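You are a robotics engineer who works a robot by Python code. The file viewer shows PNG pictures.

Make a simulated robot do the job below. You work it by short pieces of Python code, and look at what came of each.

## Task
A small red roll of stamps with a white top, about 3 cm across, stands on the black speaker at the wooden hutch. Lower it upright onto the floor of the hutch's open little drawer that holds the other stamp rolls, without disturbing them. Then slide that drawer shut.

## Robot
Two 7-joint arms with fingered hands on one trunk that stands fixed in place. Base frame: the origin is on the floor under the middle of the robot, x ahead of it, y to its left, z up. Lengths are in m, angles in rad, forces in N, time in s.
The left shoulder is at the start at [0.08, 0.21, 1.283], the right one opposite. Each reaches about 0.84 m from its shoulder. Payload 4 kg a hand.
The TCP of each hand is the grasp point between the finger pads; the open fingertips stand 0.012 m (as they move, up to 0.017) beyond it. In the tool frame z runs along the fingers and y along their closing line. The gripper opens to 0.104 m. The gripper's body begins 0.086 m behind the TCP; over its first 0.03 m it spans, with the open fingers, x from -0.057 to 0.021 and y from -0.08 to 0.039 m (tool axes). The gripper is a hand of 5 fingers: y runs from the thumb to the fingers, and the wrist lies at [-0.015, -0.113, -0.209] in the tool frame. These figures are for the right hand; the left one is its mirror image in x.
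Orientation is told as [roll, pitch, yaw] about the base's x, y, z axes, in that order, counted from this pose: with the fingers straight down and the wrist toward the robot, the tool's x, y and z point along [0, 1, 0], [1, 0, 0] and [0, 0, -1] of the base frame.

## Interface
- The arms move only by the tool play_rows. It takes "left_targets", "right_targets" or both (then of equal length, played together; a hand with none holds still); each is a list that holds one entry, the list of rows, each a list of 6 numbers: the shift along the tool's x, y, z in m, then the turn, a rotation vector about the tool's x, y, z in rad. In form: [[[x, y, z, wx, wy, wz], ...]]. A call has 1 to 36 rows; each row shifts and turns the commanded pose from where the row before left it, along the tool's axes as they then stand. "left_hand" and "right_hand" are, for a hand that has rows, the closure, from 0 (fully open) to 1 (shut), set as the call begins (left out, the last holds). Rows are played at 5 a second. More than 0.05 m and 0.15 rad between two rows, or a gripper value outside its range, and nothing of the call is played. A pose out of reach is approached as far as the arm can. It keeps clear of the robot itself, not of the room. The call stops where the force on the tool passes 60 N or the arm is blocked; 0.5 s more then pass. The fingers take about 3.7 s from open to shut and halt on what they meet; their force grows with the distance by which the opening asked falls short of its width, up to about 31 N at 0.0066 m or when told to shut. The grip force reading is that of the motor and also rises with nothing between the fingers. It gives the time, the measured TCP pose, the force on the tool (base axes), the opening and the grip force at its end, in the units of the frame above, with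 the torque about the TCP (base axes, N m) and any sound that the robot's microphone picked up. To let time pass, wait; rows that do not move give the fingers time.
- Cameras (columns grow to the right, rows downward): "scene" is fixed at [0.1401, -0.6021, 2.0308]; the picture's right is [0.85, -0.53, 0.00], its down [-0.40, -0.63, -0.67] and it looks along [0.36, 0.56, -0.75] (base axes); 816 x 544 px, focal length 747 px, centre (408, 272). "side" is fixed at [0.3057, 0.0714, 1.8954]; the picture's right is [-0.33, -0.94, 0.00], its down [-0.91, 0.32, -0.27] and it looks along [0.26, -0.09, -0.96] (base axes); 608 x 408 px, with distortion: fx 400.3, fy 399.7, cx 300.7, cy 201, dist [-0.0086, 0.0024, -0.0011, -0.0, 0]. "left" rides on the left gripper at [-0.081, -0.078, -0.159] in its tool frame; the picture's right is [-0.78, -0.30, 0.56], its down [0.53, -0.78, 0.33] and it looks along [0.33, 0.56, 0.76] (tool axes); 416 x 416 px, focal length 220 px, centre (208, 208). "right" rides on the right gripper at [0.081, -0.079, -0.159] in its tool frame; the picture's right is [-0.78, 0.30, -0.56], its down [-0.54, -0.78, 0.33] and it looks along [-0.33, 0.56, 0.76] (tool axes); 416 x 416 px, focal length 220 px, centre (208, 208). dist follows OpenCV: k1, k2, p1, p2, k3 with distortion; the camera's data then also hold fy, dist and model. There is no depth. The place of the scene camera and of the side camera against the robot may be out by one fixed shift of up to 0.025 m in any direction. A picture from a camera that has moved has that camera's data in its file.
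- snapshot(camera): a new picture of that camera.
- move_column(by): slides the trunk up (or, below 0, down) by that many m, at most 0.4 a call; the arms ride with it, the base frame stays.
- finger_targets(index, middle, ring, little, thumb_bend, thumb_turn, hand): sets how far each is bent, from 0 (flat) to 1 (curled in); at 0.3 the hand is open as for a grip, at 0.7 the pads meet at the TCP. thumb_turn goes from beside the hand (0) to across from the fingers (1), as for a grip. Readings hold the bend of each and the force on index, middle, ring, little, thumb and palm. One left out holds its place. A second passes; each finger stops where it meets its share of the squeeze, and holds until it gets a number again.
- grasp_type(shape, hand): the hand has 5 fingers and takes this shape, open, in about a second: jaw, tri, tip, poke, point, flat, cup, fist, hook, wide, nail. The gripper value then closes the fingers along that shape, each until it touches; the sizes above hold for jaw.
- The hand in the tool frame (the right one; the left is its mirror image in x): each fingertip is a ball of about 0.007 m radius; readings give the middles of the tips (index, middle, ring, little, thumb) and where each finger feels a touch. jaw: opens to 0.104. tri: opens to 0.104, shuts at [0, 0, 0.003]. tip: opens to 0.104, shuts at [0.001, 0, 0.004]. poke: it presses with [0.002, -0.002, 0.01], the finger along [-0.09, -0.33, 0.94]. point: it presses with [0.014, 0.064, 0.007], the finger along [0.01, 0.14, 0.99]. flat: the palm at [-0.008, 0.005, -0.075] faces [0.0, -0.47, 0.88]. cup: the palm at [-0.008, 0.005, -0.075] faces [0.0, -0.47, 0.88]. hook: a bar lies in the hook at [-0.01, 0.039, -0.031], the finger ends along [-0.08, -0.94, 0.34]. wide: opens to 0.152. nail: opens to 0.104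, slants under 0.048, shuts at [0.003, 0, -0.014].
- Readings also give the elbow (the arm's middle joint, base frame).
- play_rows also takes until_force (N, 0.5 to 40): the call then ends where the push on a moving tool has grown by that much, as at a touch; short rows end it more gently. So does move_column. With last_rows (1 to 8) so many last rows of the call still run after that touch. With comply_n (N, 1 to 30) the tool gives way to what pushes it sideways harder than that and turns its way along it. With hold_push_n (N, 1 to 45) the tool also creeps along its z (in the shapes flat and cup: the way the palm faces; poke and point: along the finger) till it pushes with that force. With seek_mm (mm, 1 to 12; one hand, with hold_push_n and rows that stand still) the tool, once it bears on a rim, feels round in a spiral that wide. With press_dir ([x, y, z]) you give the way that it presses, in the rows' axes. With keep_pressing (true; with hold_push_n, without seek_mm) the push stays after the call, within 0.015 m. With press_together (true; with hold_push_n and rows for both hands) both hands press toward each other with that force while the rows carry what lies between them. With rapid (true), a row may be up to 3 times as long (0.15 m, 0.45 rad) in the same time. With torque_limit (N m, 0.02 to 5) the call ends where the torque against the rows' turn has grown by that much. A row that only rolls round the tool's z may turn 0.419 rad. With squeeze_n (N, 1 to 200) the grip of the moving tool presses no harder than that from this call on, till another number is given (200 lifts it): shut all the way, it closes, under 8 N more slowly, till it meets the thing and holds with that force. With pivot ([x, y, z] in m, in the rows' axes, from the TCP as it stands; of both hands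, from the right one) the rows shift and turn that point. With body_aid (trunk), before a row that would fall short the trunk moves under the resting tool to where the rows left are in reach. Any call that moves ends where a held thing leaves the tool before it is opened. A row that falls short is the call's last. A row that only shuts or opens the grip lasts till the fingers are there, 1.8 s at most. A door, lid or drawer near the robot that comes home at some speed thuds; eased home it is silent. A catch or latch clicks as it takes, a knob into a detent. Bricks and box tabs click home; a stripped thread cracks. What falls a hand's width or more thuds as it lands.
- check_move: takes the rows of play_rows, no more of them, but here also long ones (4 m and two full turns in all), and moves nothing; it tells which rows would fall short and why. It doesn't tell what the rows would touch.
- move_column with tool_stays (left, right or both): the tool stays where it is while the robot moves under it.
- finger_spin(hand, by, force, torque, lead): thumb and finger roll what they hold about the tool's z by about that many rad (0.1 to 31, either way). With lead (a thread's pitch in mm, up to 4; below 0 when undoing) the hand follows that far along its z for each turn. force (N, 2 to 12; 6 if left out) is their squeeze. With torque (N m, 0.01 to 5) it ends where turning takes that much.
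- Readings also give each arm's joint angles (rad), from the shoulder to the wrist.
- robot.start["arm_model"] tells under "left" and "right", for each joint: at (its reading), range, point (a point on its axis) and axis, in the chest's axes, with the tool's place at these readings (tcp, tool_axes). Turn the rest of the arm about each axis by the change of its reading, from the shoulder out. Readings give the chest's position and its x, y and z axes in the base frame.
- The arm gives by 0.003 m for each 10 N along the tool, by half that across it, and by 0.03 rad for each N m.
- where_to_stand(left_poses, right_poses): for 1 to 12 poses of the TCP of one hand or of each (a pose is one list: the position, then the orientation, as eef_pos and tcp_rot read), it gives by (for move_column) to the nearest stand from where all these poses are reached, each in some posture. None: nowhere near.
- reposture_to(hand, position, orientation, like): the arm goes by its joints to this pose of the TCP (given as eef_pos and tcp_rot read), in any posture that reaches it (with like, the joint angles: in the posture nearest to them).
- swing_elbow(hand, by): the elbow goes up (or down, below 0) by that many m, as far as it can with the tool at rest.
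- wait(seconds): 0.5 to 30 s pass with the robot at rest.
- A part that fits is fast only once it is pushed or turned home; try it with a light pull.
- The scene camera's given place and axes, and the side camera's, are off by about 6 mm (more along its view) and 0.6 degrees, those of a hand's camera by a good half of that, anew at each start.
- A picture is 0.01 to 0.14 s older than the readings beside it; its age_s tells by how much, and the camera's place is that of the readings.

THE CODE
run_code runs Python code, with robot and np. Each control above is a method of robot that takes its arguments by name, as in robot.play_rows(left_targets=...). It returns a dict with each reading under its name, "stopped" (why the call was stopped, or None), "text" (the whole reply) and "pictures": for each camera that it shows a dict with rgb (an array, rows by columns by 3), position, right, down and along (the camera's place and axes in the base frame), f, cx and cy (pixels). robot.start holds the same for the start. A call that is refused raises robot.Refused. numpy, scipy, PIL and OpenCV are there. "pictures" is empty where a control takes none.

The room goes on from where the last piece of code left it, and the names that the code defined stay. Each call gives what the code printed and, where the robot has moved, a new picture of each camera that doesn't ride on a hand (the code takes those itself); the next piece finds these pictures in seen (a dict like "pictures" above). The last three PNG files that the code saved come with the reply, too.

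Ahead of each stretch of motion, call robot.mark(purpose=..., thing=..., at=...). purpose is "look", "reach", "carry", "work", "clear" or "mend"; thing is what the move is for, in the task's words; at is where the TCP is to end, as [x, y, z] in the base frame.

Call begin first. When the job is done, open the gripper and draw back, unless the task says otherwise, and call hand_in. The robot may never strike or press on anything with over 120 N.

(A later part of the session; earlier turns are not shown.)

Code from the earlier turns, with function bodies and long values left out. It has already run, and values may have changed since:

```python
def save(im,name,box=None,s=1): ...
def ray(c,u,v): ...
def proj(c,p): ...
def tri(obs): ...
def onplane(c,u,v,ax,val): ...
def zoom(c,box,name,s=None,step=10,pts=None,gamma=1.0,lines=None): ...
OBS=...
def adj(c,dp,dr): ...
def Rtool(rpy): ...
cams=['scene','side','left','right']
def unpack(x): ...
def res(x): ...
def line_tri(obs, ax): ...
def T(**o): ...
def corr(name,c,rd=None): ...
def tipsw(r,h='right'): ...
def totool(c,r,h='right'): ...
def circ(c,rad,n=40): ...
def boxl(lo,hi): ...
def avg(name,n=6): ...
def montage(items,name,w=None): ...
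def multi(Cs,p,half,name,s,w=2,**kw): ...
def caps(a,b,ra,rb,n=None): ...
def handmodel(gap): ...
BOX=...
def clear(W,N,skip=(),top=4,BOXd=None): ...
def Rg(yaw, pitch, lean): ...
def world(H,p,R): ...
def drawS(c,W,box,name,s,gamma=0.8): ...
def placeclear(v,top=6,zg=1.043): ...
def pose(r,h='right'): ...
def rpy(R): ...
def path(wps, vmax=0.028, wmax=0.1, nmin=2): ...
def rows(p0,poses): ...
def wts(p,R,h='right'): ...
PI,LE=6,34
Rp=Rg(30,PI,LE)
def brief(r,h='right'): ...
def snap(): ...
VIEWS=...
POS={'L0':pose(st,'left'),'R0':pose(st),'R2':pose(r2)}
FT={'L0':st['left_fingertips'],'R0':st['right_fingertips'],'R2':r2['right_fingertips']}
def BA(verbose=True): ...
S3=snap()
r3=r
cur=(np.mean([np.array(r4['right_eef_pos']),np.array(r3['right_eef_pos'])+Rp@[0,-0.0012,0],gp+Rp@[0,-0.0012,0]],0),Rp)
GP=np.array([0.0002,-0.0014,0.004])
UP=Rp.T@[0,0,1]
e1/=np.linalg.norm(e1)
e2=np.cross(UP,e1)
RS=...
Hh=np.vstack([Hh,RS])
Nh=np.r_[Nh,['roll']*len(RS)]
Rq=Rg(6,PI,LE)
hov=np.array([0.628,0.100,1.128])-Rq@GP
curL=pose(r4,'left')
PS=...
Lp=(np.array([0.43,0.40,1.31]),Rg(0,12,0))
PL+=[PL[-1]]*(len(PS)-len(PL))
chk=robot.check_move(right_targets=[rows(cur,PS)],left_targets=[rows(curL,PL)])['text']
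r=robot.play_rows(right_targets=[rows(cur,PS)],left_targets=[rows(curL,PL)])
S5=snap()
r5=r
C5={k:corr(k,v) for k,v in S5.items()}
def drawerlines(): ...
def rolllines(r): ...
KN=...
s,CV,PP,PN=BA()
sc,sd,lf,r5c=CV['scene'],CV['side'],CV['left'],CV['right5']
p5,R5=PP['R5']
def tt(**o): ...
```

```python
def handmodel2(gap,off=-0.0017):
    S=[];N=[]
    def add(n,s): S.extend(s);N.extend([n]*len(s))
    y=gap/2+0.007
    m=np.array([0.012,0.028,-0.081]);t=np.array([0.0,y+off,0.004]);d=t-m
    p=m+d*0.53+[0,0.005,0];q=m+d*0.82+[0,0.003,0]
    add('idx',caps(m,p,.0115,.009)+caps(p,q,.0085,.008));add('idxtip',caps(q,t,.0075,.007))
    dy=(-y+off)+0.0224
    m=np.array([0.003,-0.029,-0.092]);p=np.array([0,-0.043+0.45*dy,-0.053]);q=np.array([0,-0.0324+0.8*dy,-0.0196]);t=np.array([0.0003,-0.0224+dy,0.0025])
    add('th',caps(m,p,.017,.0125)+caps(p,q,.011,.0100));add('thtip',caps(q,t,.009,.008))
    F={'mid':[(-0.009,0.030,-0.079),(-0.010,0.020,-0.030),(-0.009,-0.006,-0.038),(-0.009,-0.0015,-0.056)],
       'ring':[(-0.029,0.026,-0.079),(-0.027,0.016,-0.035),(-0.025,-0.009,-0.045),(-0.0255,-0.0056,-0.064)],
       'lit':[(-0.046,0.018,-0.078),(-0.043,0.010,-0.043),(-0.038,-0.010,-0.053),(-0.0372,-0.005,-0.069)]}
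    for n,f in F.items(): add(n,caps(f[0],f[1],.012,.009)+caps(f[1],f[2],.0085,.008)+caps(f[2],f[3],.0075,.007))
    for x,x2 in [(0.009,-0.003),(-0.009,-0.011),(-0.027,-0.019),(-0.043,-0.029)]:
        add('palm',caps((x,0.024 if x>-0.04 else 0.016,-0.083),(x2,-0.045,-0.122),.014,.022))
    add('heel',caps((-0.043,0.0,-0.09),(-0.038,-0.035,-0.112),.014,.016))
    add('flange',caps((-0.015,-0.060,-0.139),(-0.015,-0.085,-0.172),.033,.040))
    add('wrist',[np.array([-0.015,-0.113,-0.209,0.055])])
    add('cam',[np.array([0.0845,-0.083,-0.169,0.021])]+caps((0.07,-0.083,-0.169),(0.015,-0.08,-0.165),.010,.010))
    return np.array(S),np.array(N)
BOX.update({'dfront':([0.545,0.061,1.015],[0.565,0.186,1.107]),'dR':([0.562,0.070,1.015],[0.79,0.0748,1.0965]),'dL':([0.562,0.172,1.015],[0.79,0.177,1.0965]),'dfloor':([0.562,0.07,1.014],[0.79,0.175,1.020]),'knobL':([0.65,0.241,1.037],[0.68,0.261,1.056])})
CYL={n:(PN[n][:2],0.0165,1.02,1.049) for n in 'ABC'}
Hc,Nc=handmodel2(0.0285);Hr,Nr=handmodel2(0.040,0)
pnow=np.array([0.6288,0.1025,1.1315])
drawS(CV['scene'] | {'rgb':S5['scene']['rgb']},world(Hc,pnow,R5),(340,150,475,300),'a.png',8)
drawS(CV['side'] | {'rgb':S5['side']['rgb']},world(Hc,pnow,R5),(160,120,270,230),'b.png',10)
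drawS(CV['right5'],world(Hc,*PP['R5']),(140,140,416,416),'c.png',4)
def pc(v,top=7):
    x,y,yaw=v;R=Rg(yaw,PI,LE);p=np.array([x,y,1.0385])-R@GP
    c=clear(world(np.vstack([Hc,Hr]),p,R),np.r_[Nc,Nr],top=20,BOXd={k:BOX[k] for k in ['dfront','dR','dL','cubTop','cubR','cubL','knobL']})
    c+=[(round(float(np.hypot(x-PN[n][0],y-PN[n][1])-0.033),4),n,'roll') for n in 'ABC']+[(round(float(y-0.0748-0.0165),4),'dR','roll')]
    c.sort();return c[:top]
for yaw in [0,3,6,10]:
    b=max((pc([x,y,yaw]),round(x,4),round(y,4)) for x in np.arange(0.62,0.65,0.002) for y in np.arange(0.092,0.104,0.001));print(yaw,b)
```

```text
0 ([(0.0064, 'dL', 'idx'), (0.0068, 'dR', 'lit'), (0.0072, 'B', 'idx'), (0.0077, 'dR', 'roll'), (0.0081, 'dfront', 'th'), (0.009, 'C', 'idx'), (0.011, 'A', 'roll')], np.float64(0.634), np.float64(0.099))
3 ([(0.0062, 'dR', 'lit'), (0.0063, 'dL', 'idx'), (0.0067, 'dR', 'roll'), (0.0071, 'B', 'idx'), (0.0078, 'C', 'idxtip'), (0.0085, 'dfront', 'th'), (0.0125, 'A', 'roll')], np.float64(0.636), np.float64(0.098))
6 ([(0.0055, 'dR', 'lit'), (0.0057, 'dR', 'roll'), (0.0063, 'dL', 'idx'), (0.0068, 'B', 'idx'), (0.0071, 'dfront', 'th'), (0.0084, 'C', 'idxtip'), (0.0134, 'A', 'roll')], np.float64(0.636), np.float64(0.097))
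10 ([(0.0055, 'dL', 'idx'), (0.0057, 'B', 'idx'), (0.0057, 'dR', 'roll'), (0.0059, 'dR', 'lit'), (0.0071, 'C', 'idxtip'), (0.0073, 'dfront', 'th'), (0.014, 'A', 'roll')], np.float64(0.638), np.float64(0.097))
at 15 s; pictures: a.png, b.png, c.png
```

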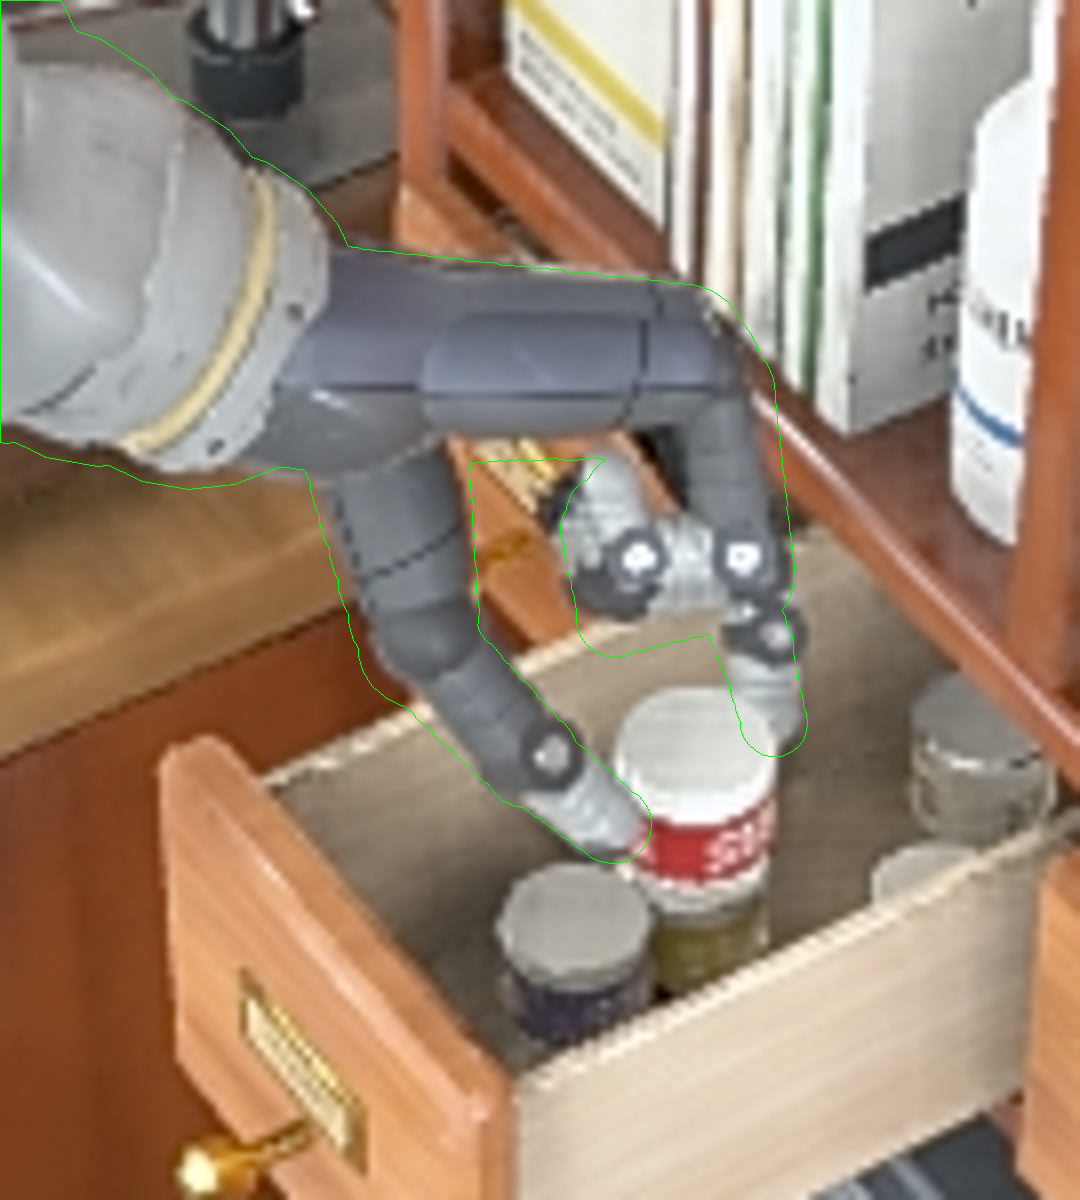

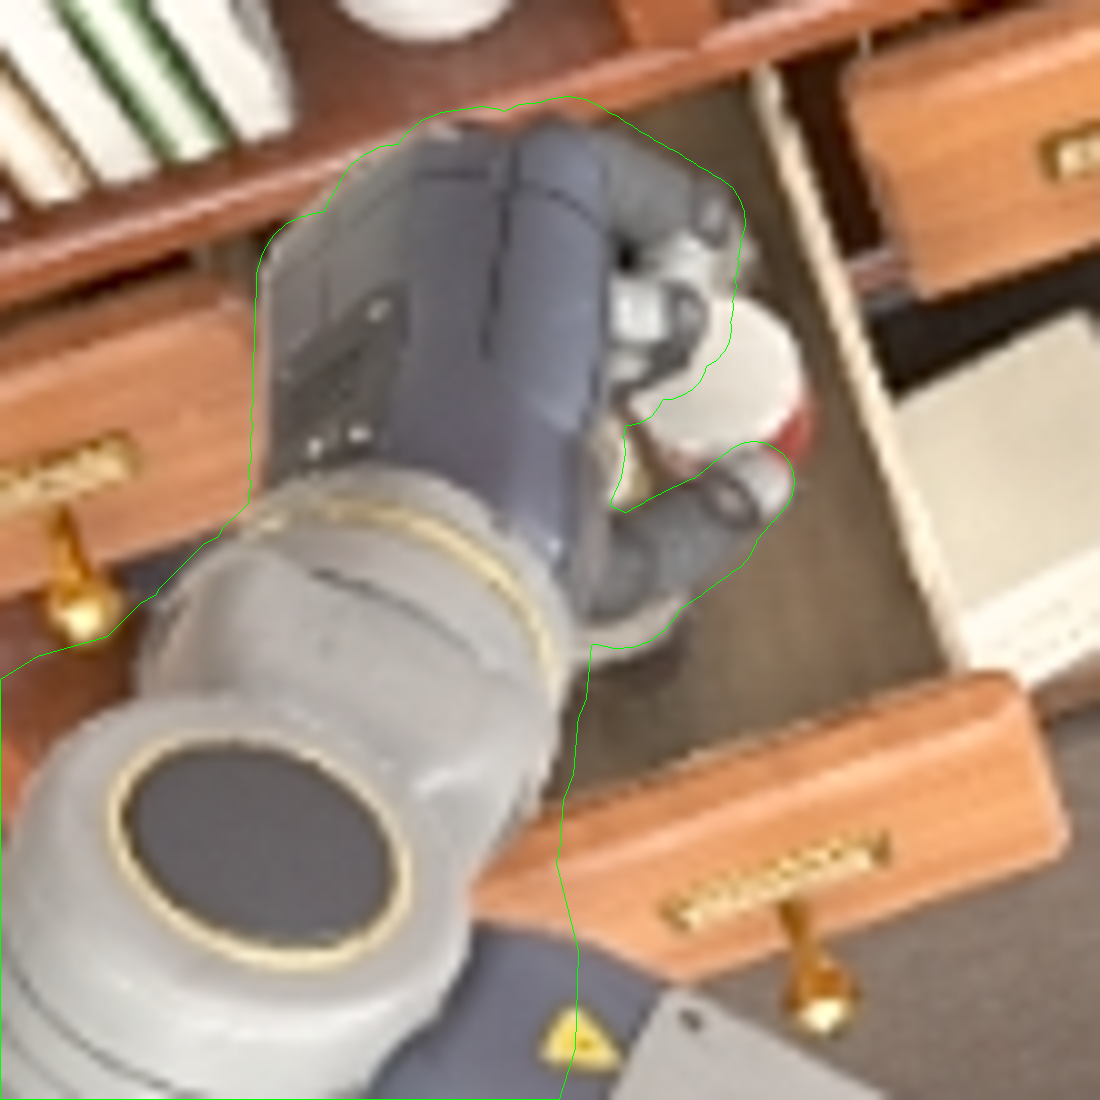

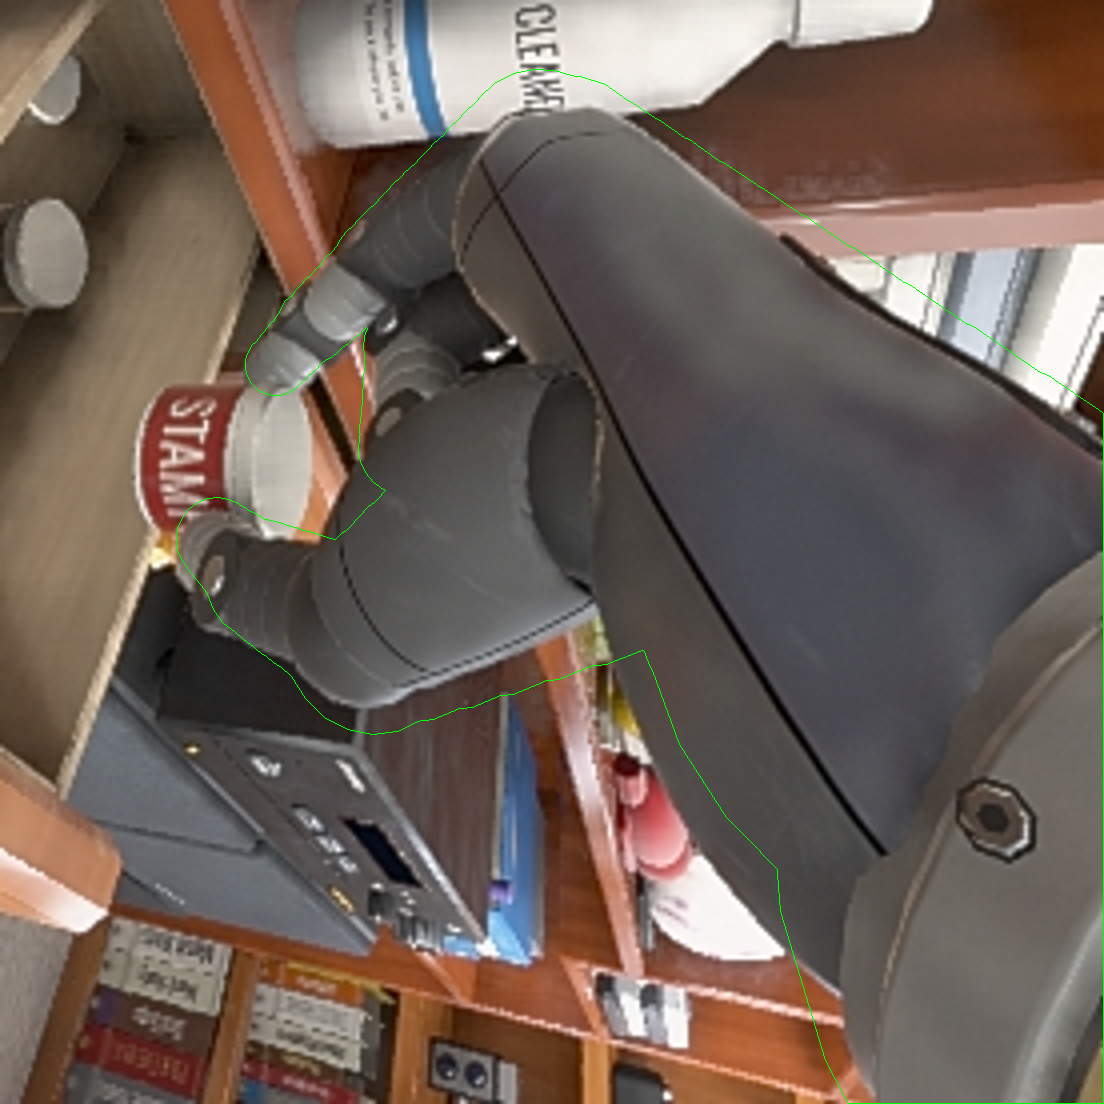

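```python
cur=(pnow,Rq);Rq2=Rg(4,PI,LE);tgt=np.array([0.635,0.0985,1.0385])-Rq2@GP
PS=path([cur,(tgt+[0,0,0.055],Rq2),(tgt+[0,0,0.012],Rq2)],vmax=0.0055)
print(len(PS),tgt,[clear(world(np.vstack([Hc,RS]),p,R),np.r_[Nc,['roll']*len(RS)],top=1) for p,R in PS[::3]])
chk=robot.check_move(right_targets=[rows(cur,PS+[(tgt-[0,0,0.005],Rq2)])])['text'];assert chk.startswith('every row'),chk
robot.mark(purpose='carry',thing='red roll of stamps',at=[float(a) for a in tgt.round(3)])
r=robot.play_rows(right_targets=[rows(cur,PS)],until_force=3);brief(r);print(PS[-1][0])
S6=snap();r6=r;C6={k:corr(k,v) for k,v in S6.items()}
zoom(C6['scene'],(355,195,475,330),'a.png',9,gamma=0.8,pts=tipsw(r))
zoom(C6['side'],(170,120,270,220),'b.png',11,gamma=0.8,pts=tipsw(r),lines=rolllines(r))
zoom(C6['right'],(0,0,416,416),'c.png',3,step=0,gamma=0.8)
```

```text
20 [0.63588703 0.10063805 1.04205555] [[(0.0165, 'dR', 'roll')], [(0.01, 'dR', 'roll')], [(0.0075, 'dR', 'roll')], [(0.0072, 'dR', 'roll')], [(0.0072, 'dR', 'roll')], [(0.0072, 'dR', 'roll')], [(0.0072, 'dR', 'roll')]]
stopped None t 19.4
  eef_pos [0.6345, 0.1012, 1.0546]
  tcp_rot [-0.595, -0.102, 0.075]
  wrist_force [0.4, 0.3, 0.0]
  torque [0.01, 0.01, -0.01]
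  finger_gap 0.0282
  finger_force 6.0
  bend [0.6, 1.0, 1.0, 1.0, 0.58, 1.0]
  finger forces [5.1, 0.0, 0.0, 0.0, 5.1, 0.0]
  fingertips [[0.0, 0.019, 0.0041], [-0.009, -0.0015, -0.0588], [-0.0255, -0.0056, -0.0662], [-0.0372, -0.0047, -0.0707], [0.0, -0.0237, 0.0034]]
  joint angles [-0.77, 1.269, -0.026, 0.401, -0.876, -1.412, 0.56]
  elbow [0.2827, -0.0156, 1.1752]
 chest [0.0032, 0.0021, 1.2844] ['right_touch: [[0.0001, 0.0142, 0.0041], -, -, -, [-0.001, -0.0175, 0.0042]]']
[0.63588703 0.10063805 1.05405555]
at 19 s; pictures: scene, side, a.png, b.png, c.png
```

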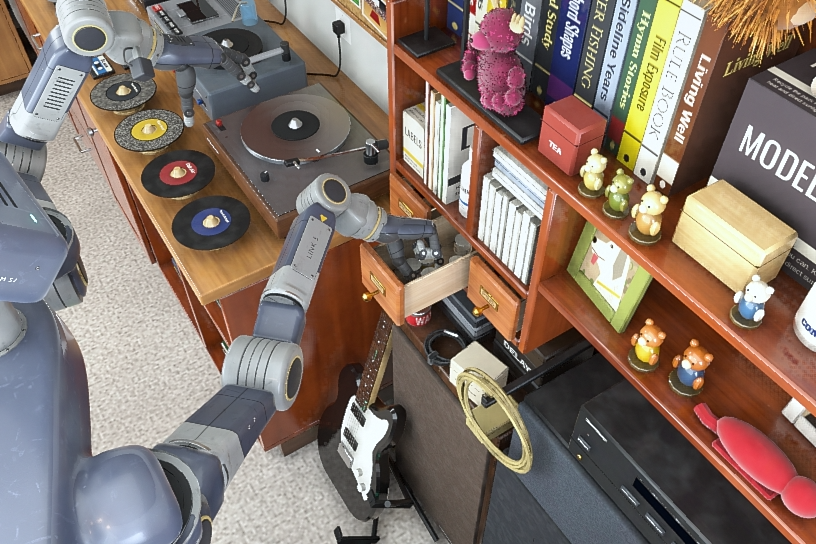

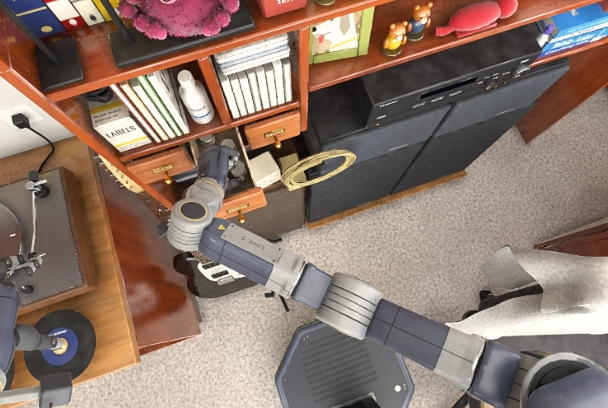

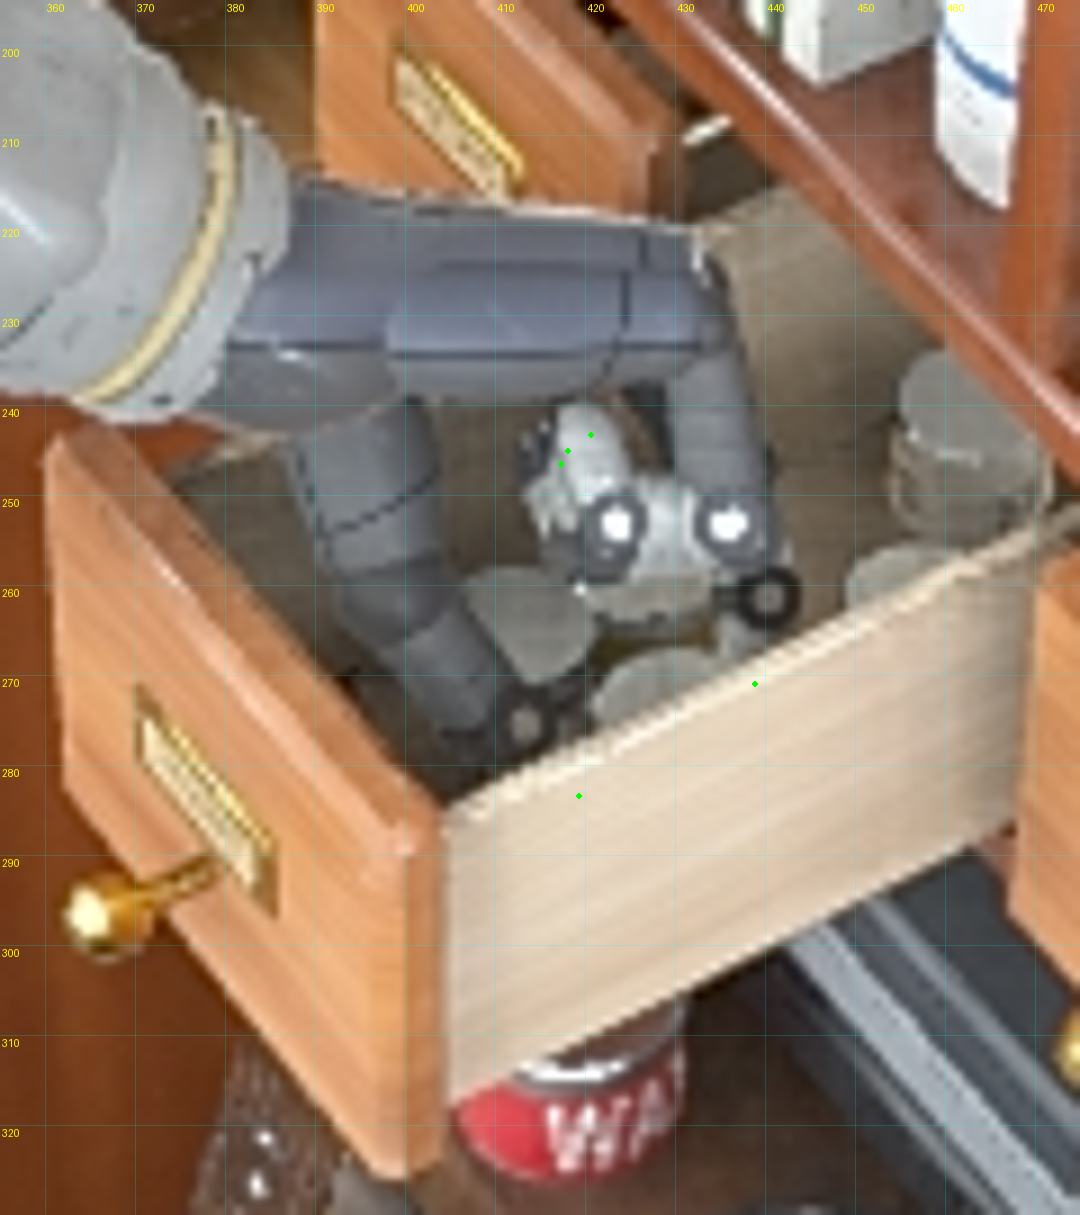

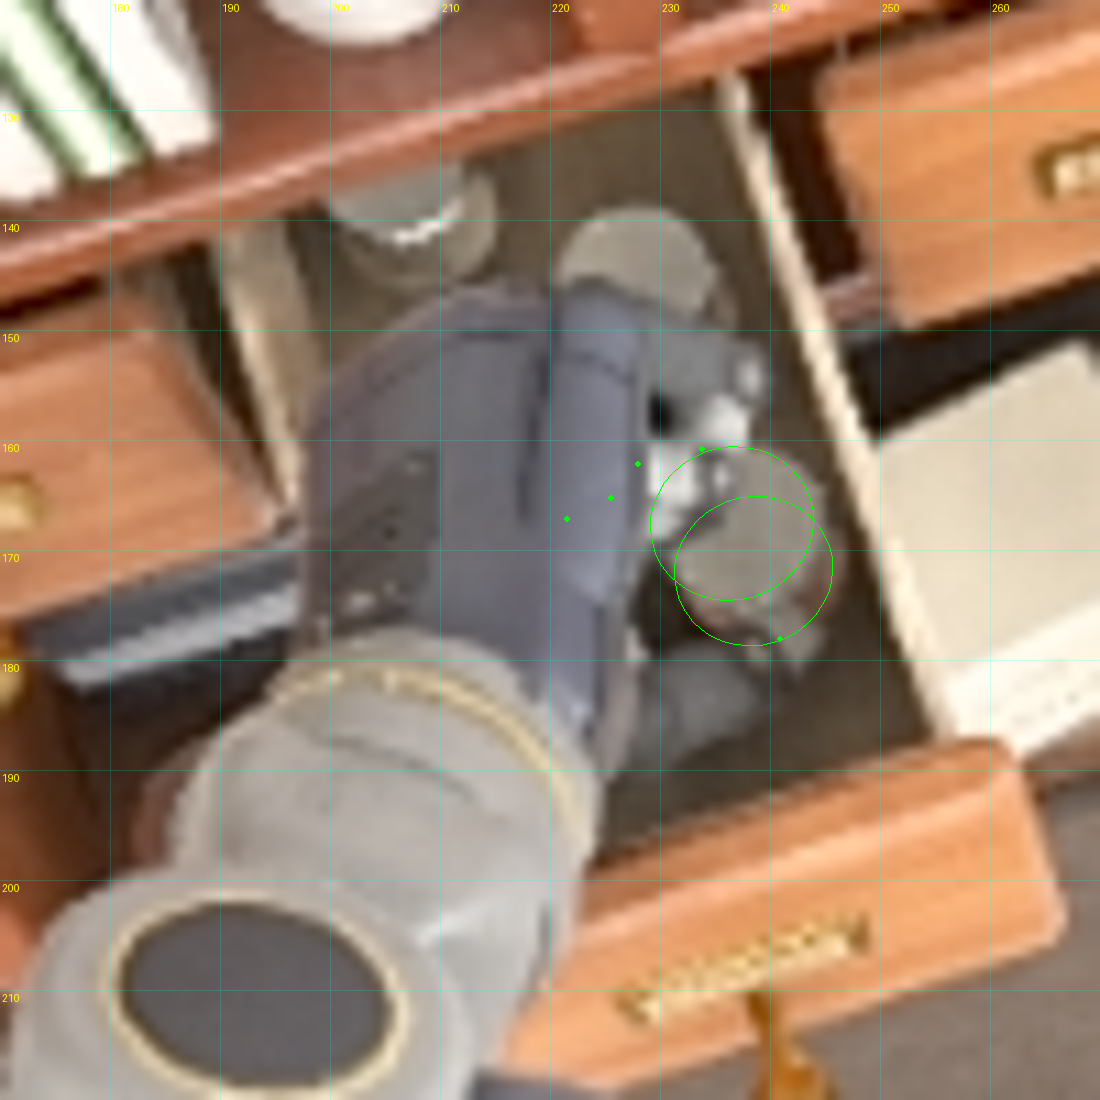

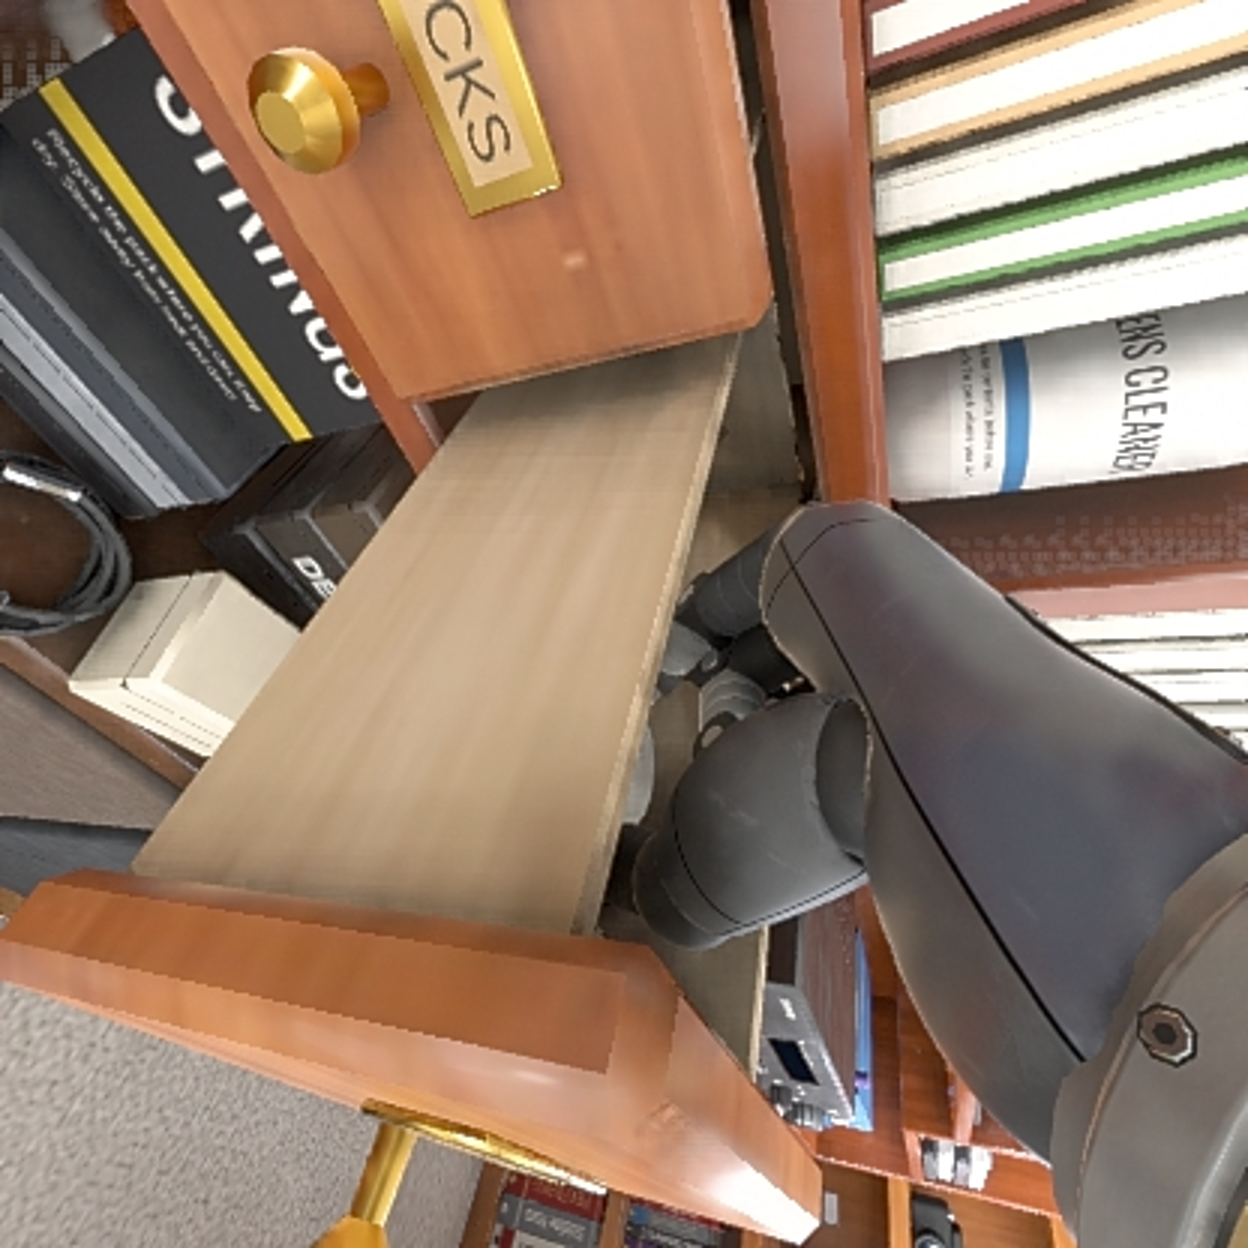

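```python
dn=Rq2.T@[0,0,-1]
rw=[[float(a) for a in dn*d]+[0,0,0] for d in [0.002]*4+[0.001]*11]
r=robot.play_rows(right_targets=[rw],until_force=1.5);brief(r)
S7=snap();r7=r;C7={k:corr(k,v) for k,v in S7.items()}
zoom(C7['scene'],(355,195,475,330),'a.png',9,gamma=0.7,pts=tipsw(r))
zoom(C7['side'],(170,120,270,220),'b.png',11,gamma=0.6,pts=tipsw(r),lines=rolllines(r))
zoom(C7['right'],(0,0,416,416),'c.png',3,step=0,gamma=0.8)
```

```text
stopped stopped in row 11 (right hand): the force on the tool changed by as much as was asked; the commanded pose now lies on the row's line, as far along as the tool got t 22.1
  eef_pos [0.6352, 0.1017, 1.0424]
  tcp_rot [-0.595, -0.102, 0.075]
  wrist_force [-0.8, 0.5, 0.2]
  torque [0.02, 0.03, -0.02]
  finger_gap 0.0271
  finger_force 5.7
  bend [0.6, 1.0, 1.0, 1.0, 0.59, 1.0]
  finger forces [5.6, 0.0, 0.0, 0.0, 5.8, 0.0]
  fingertips [[0.0, 0.019, 0.0041], [-0.009, -0.0015, -0.0588], [-0.0255, -0.0056, -0.0662], [-0.0372, -0.0047, -0.0707], [0.0, -0.0237, 0.0034]]
  joint angles [-0.768, 1.265, -0.03, 0.37, -0.876, -1.391, 0.588]
  elbow [0.2798, -0.0154, 1.1739]
 chest [0.0031, 0.002, 1.2844] ['right_touch: [[0.0008, 0.0155, 0.0046], -, -, -, [-0.0001, -0.017, 0.0045]]']
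at 22 s; pictures: scene, side, a.png, b.png, c.png
```

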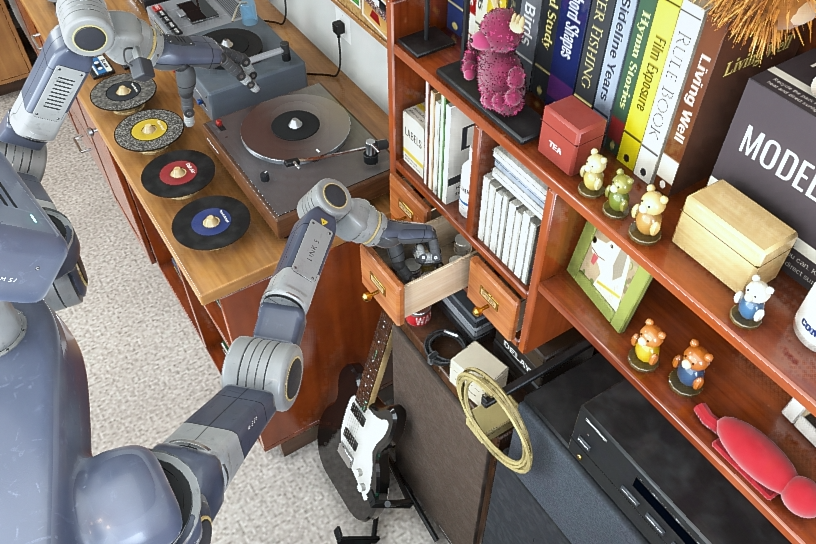

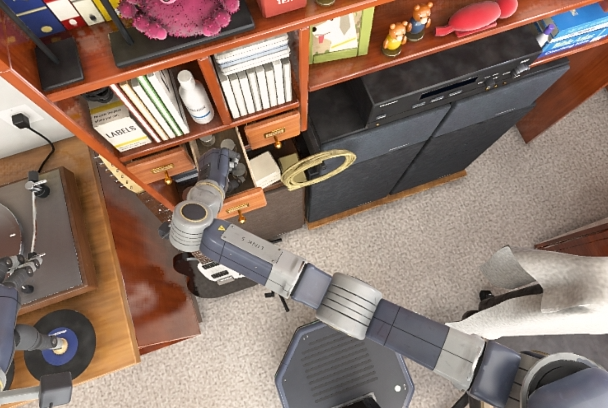

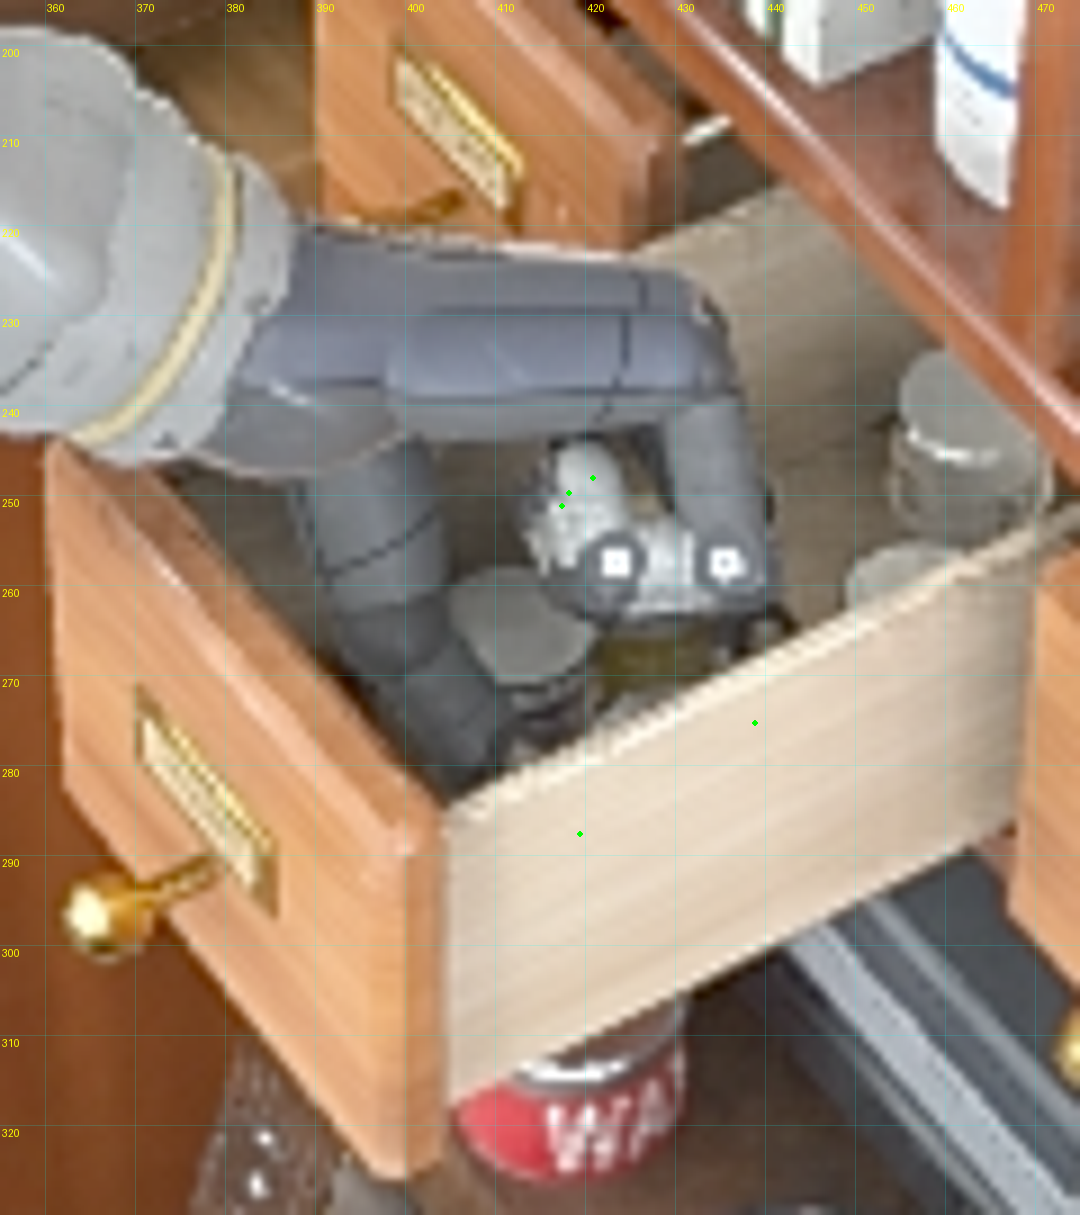

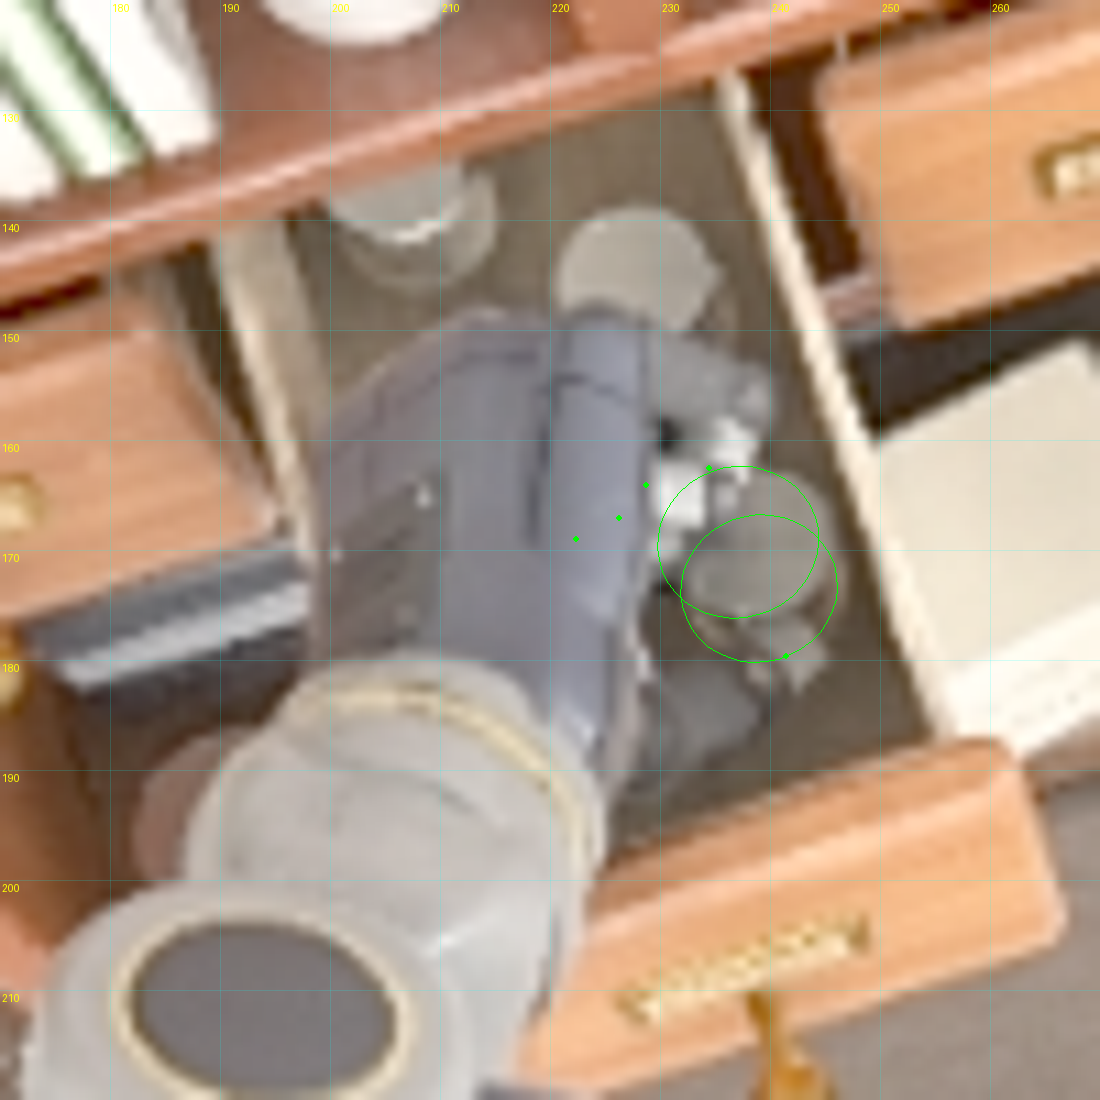

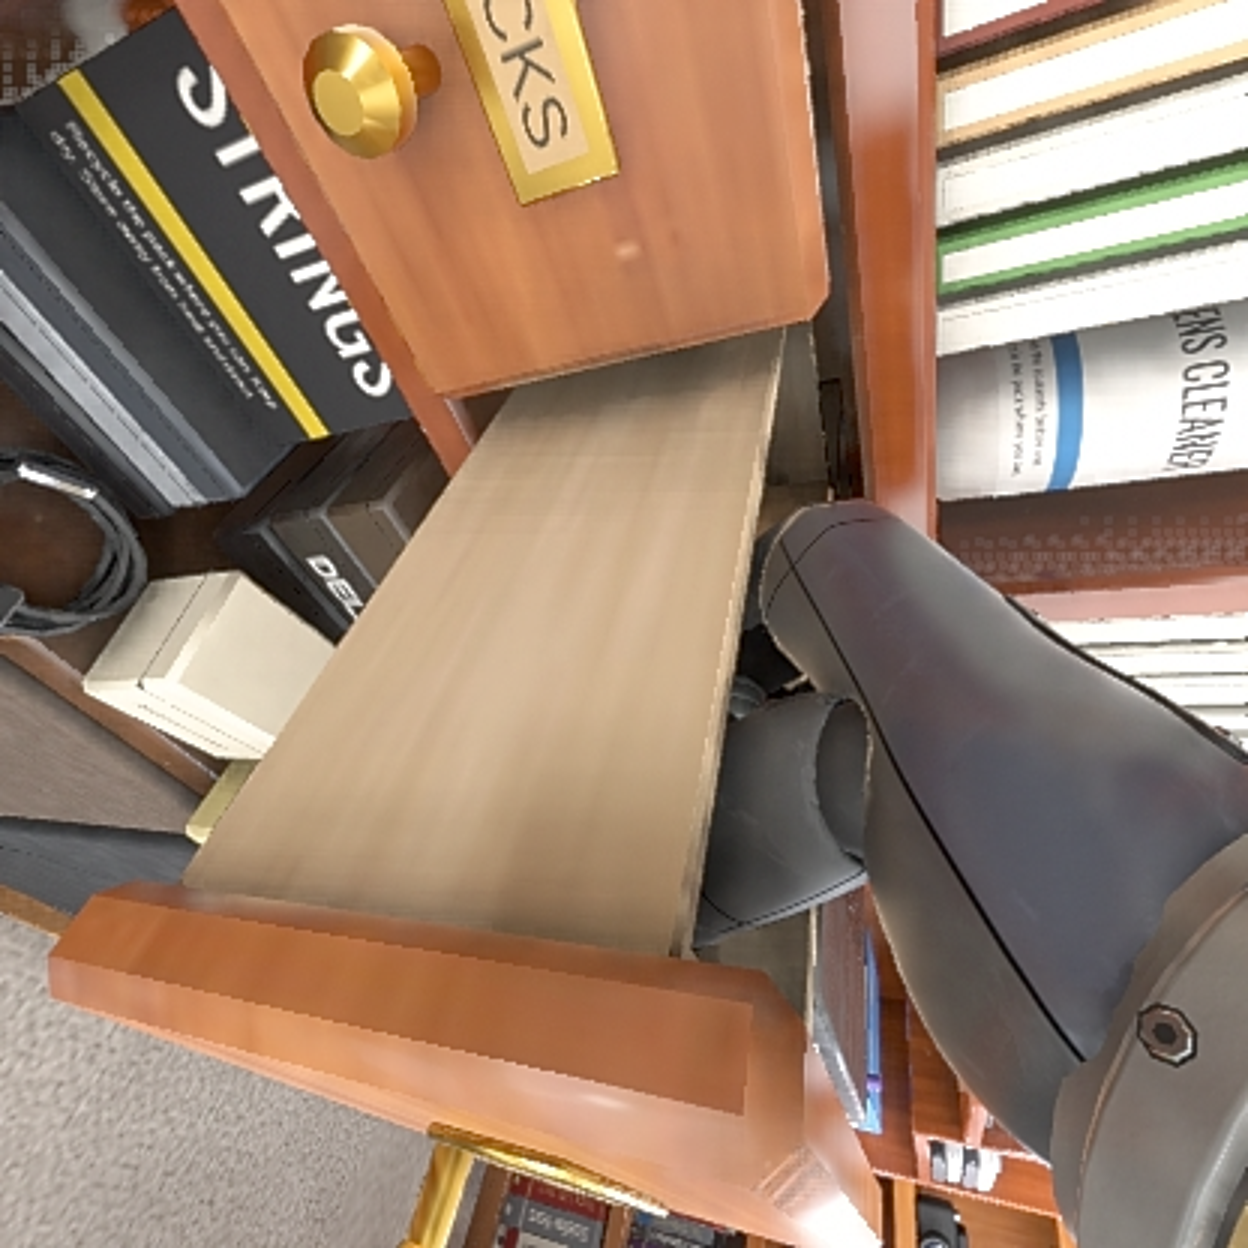

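```python
up=tgt+[-0.012,0.012,0.098]
robot.mark(purpose='clear',thing='red roll of stamps',at=[float(a) for a in up.round(3)])
r=robot.play_rows(right_targets=[[[0]*6]*2],right_hand=0.595);brief(r)
S8=snap();r8=r;C8={k:corr(k,v) for k,v in S8.items()}
zoom(C8['side'],(170,120,270,220),'b.png',11,gamma=0.6,pts=tipsw(r))
```

```text
stopped None t 23.8
  eef_pos [0.6354, 0.1017, 1.0424]
  tcp_rot [-0.595, -0.102, 0.075]
  wrist_force [0.6, 0.2, 0.0]
  torque [-0.02, 0.01, 0.02]
  finger_gap 0.0416
  finger_force 0.0
  bend [0.53, 0.93, 0.96, 0.97, 0.54, 1.0]
  finger forces [0.0, 0.0, 0.0, 0.0, 0.1, 0.1]
  fingertips [[-0.0002, 0.0278, 0.0038], [-0.0089, -0.0039, -0.0469], [-0.0249, -0.0057, -0.056], [-0.0357, -0.0086, -0.0624], [0.0004, -0.0286, 0.0028]]
  joint angles [-0.768, 1.265, -0.03, 0.37, -0.876, -1.389, 0.588]
  elbow [0.2798, -0.0154, 1.1739]
 chest [0.0032, 0.0021, 1.2844] []
at 24 s; pictures: scene, side, b.png
```

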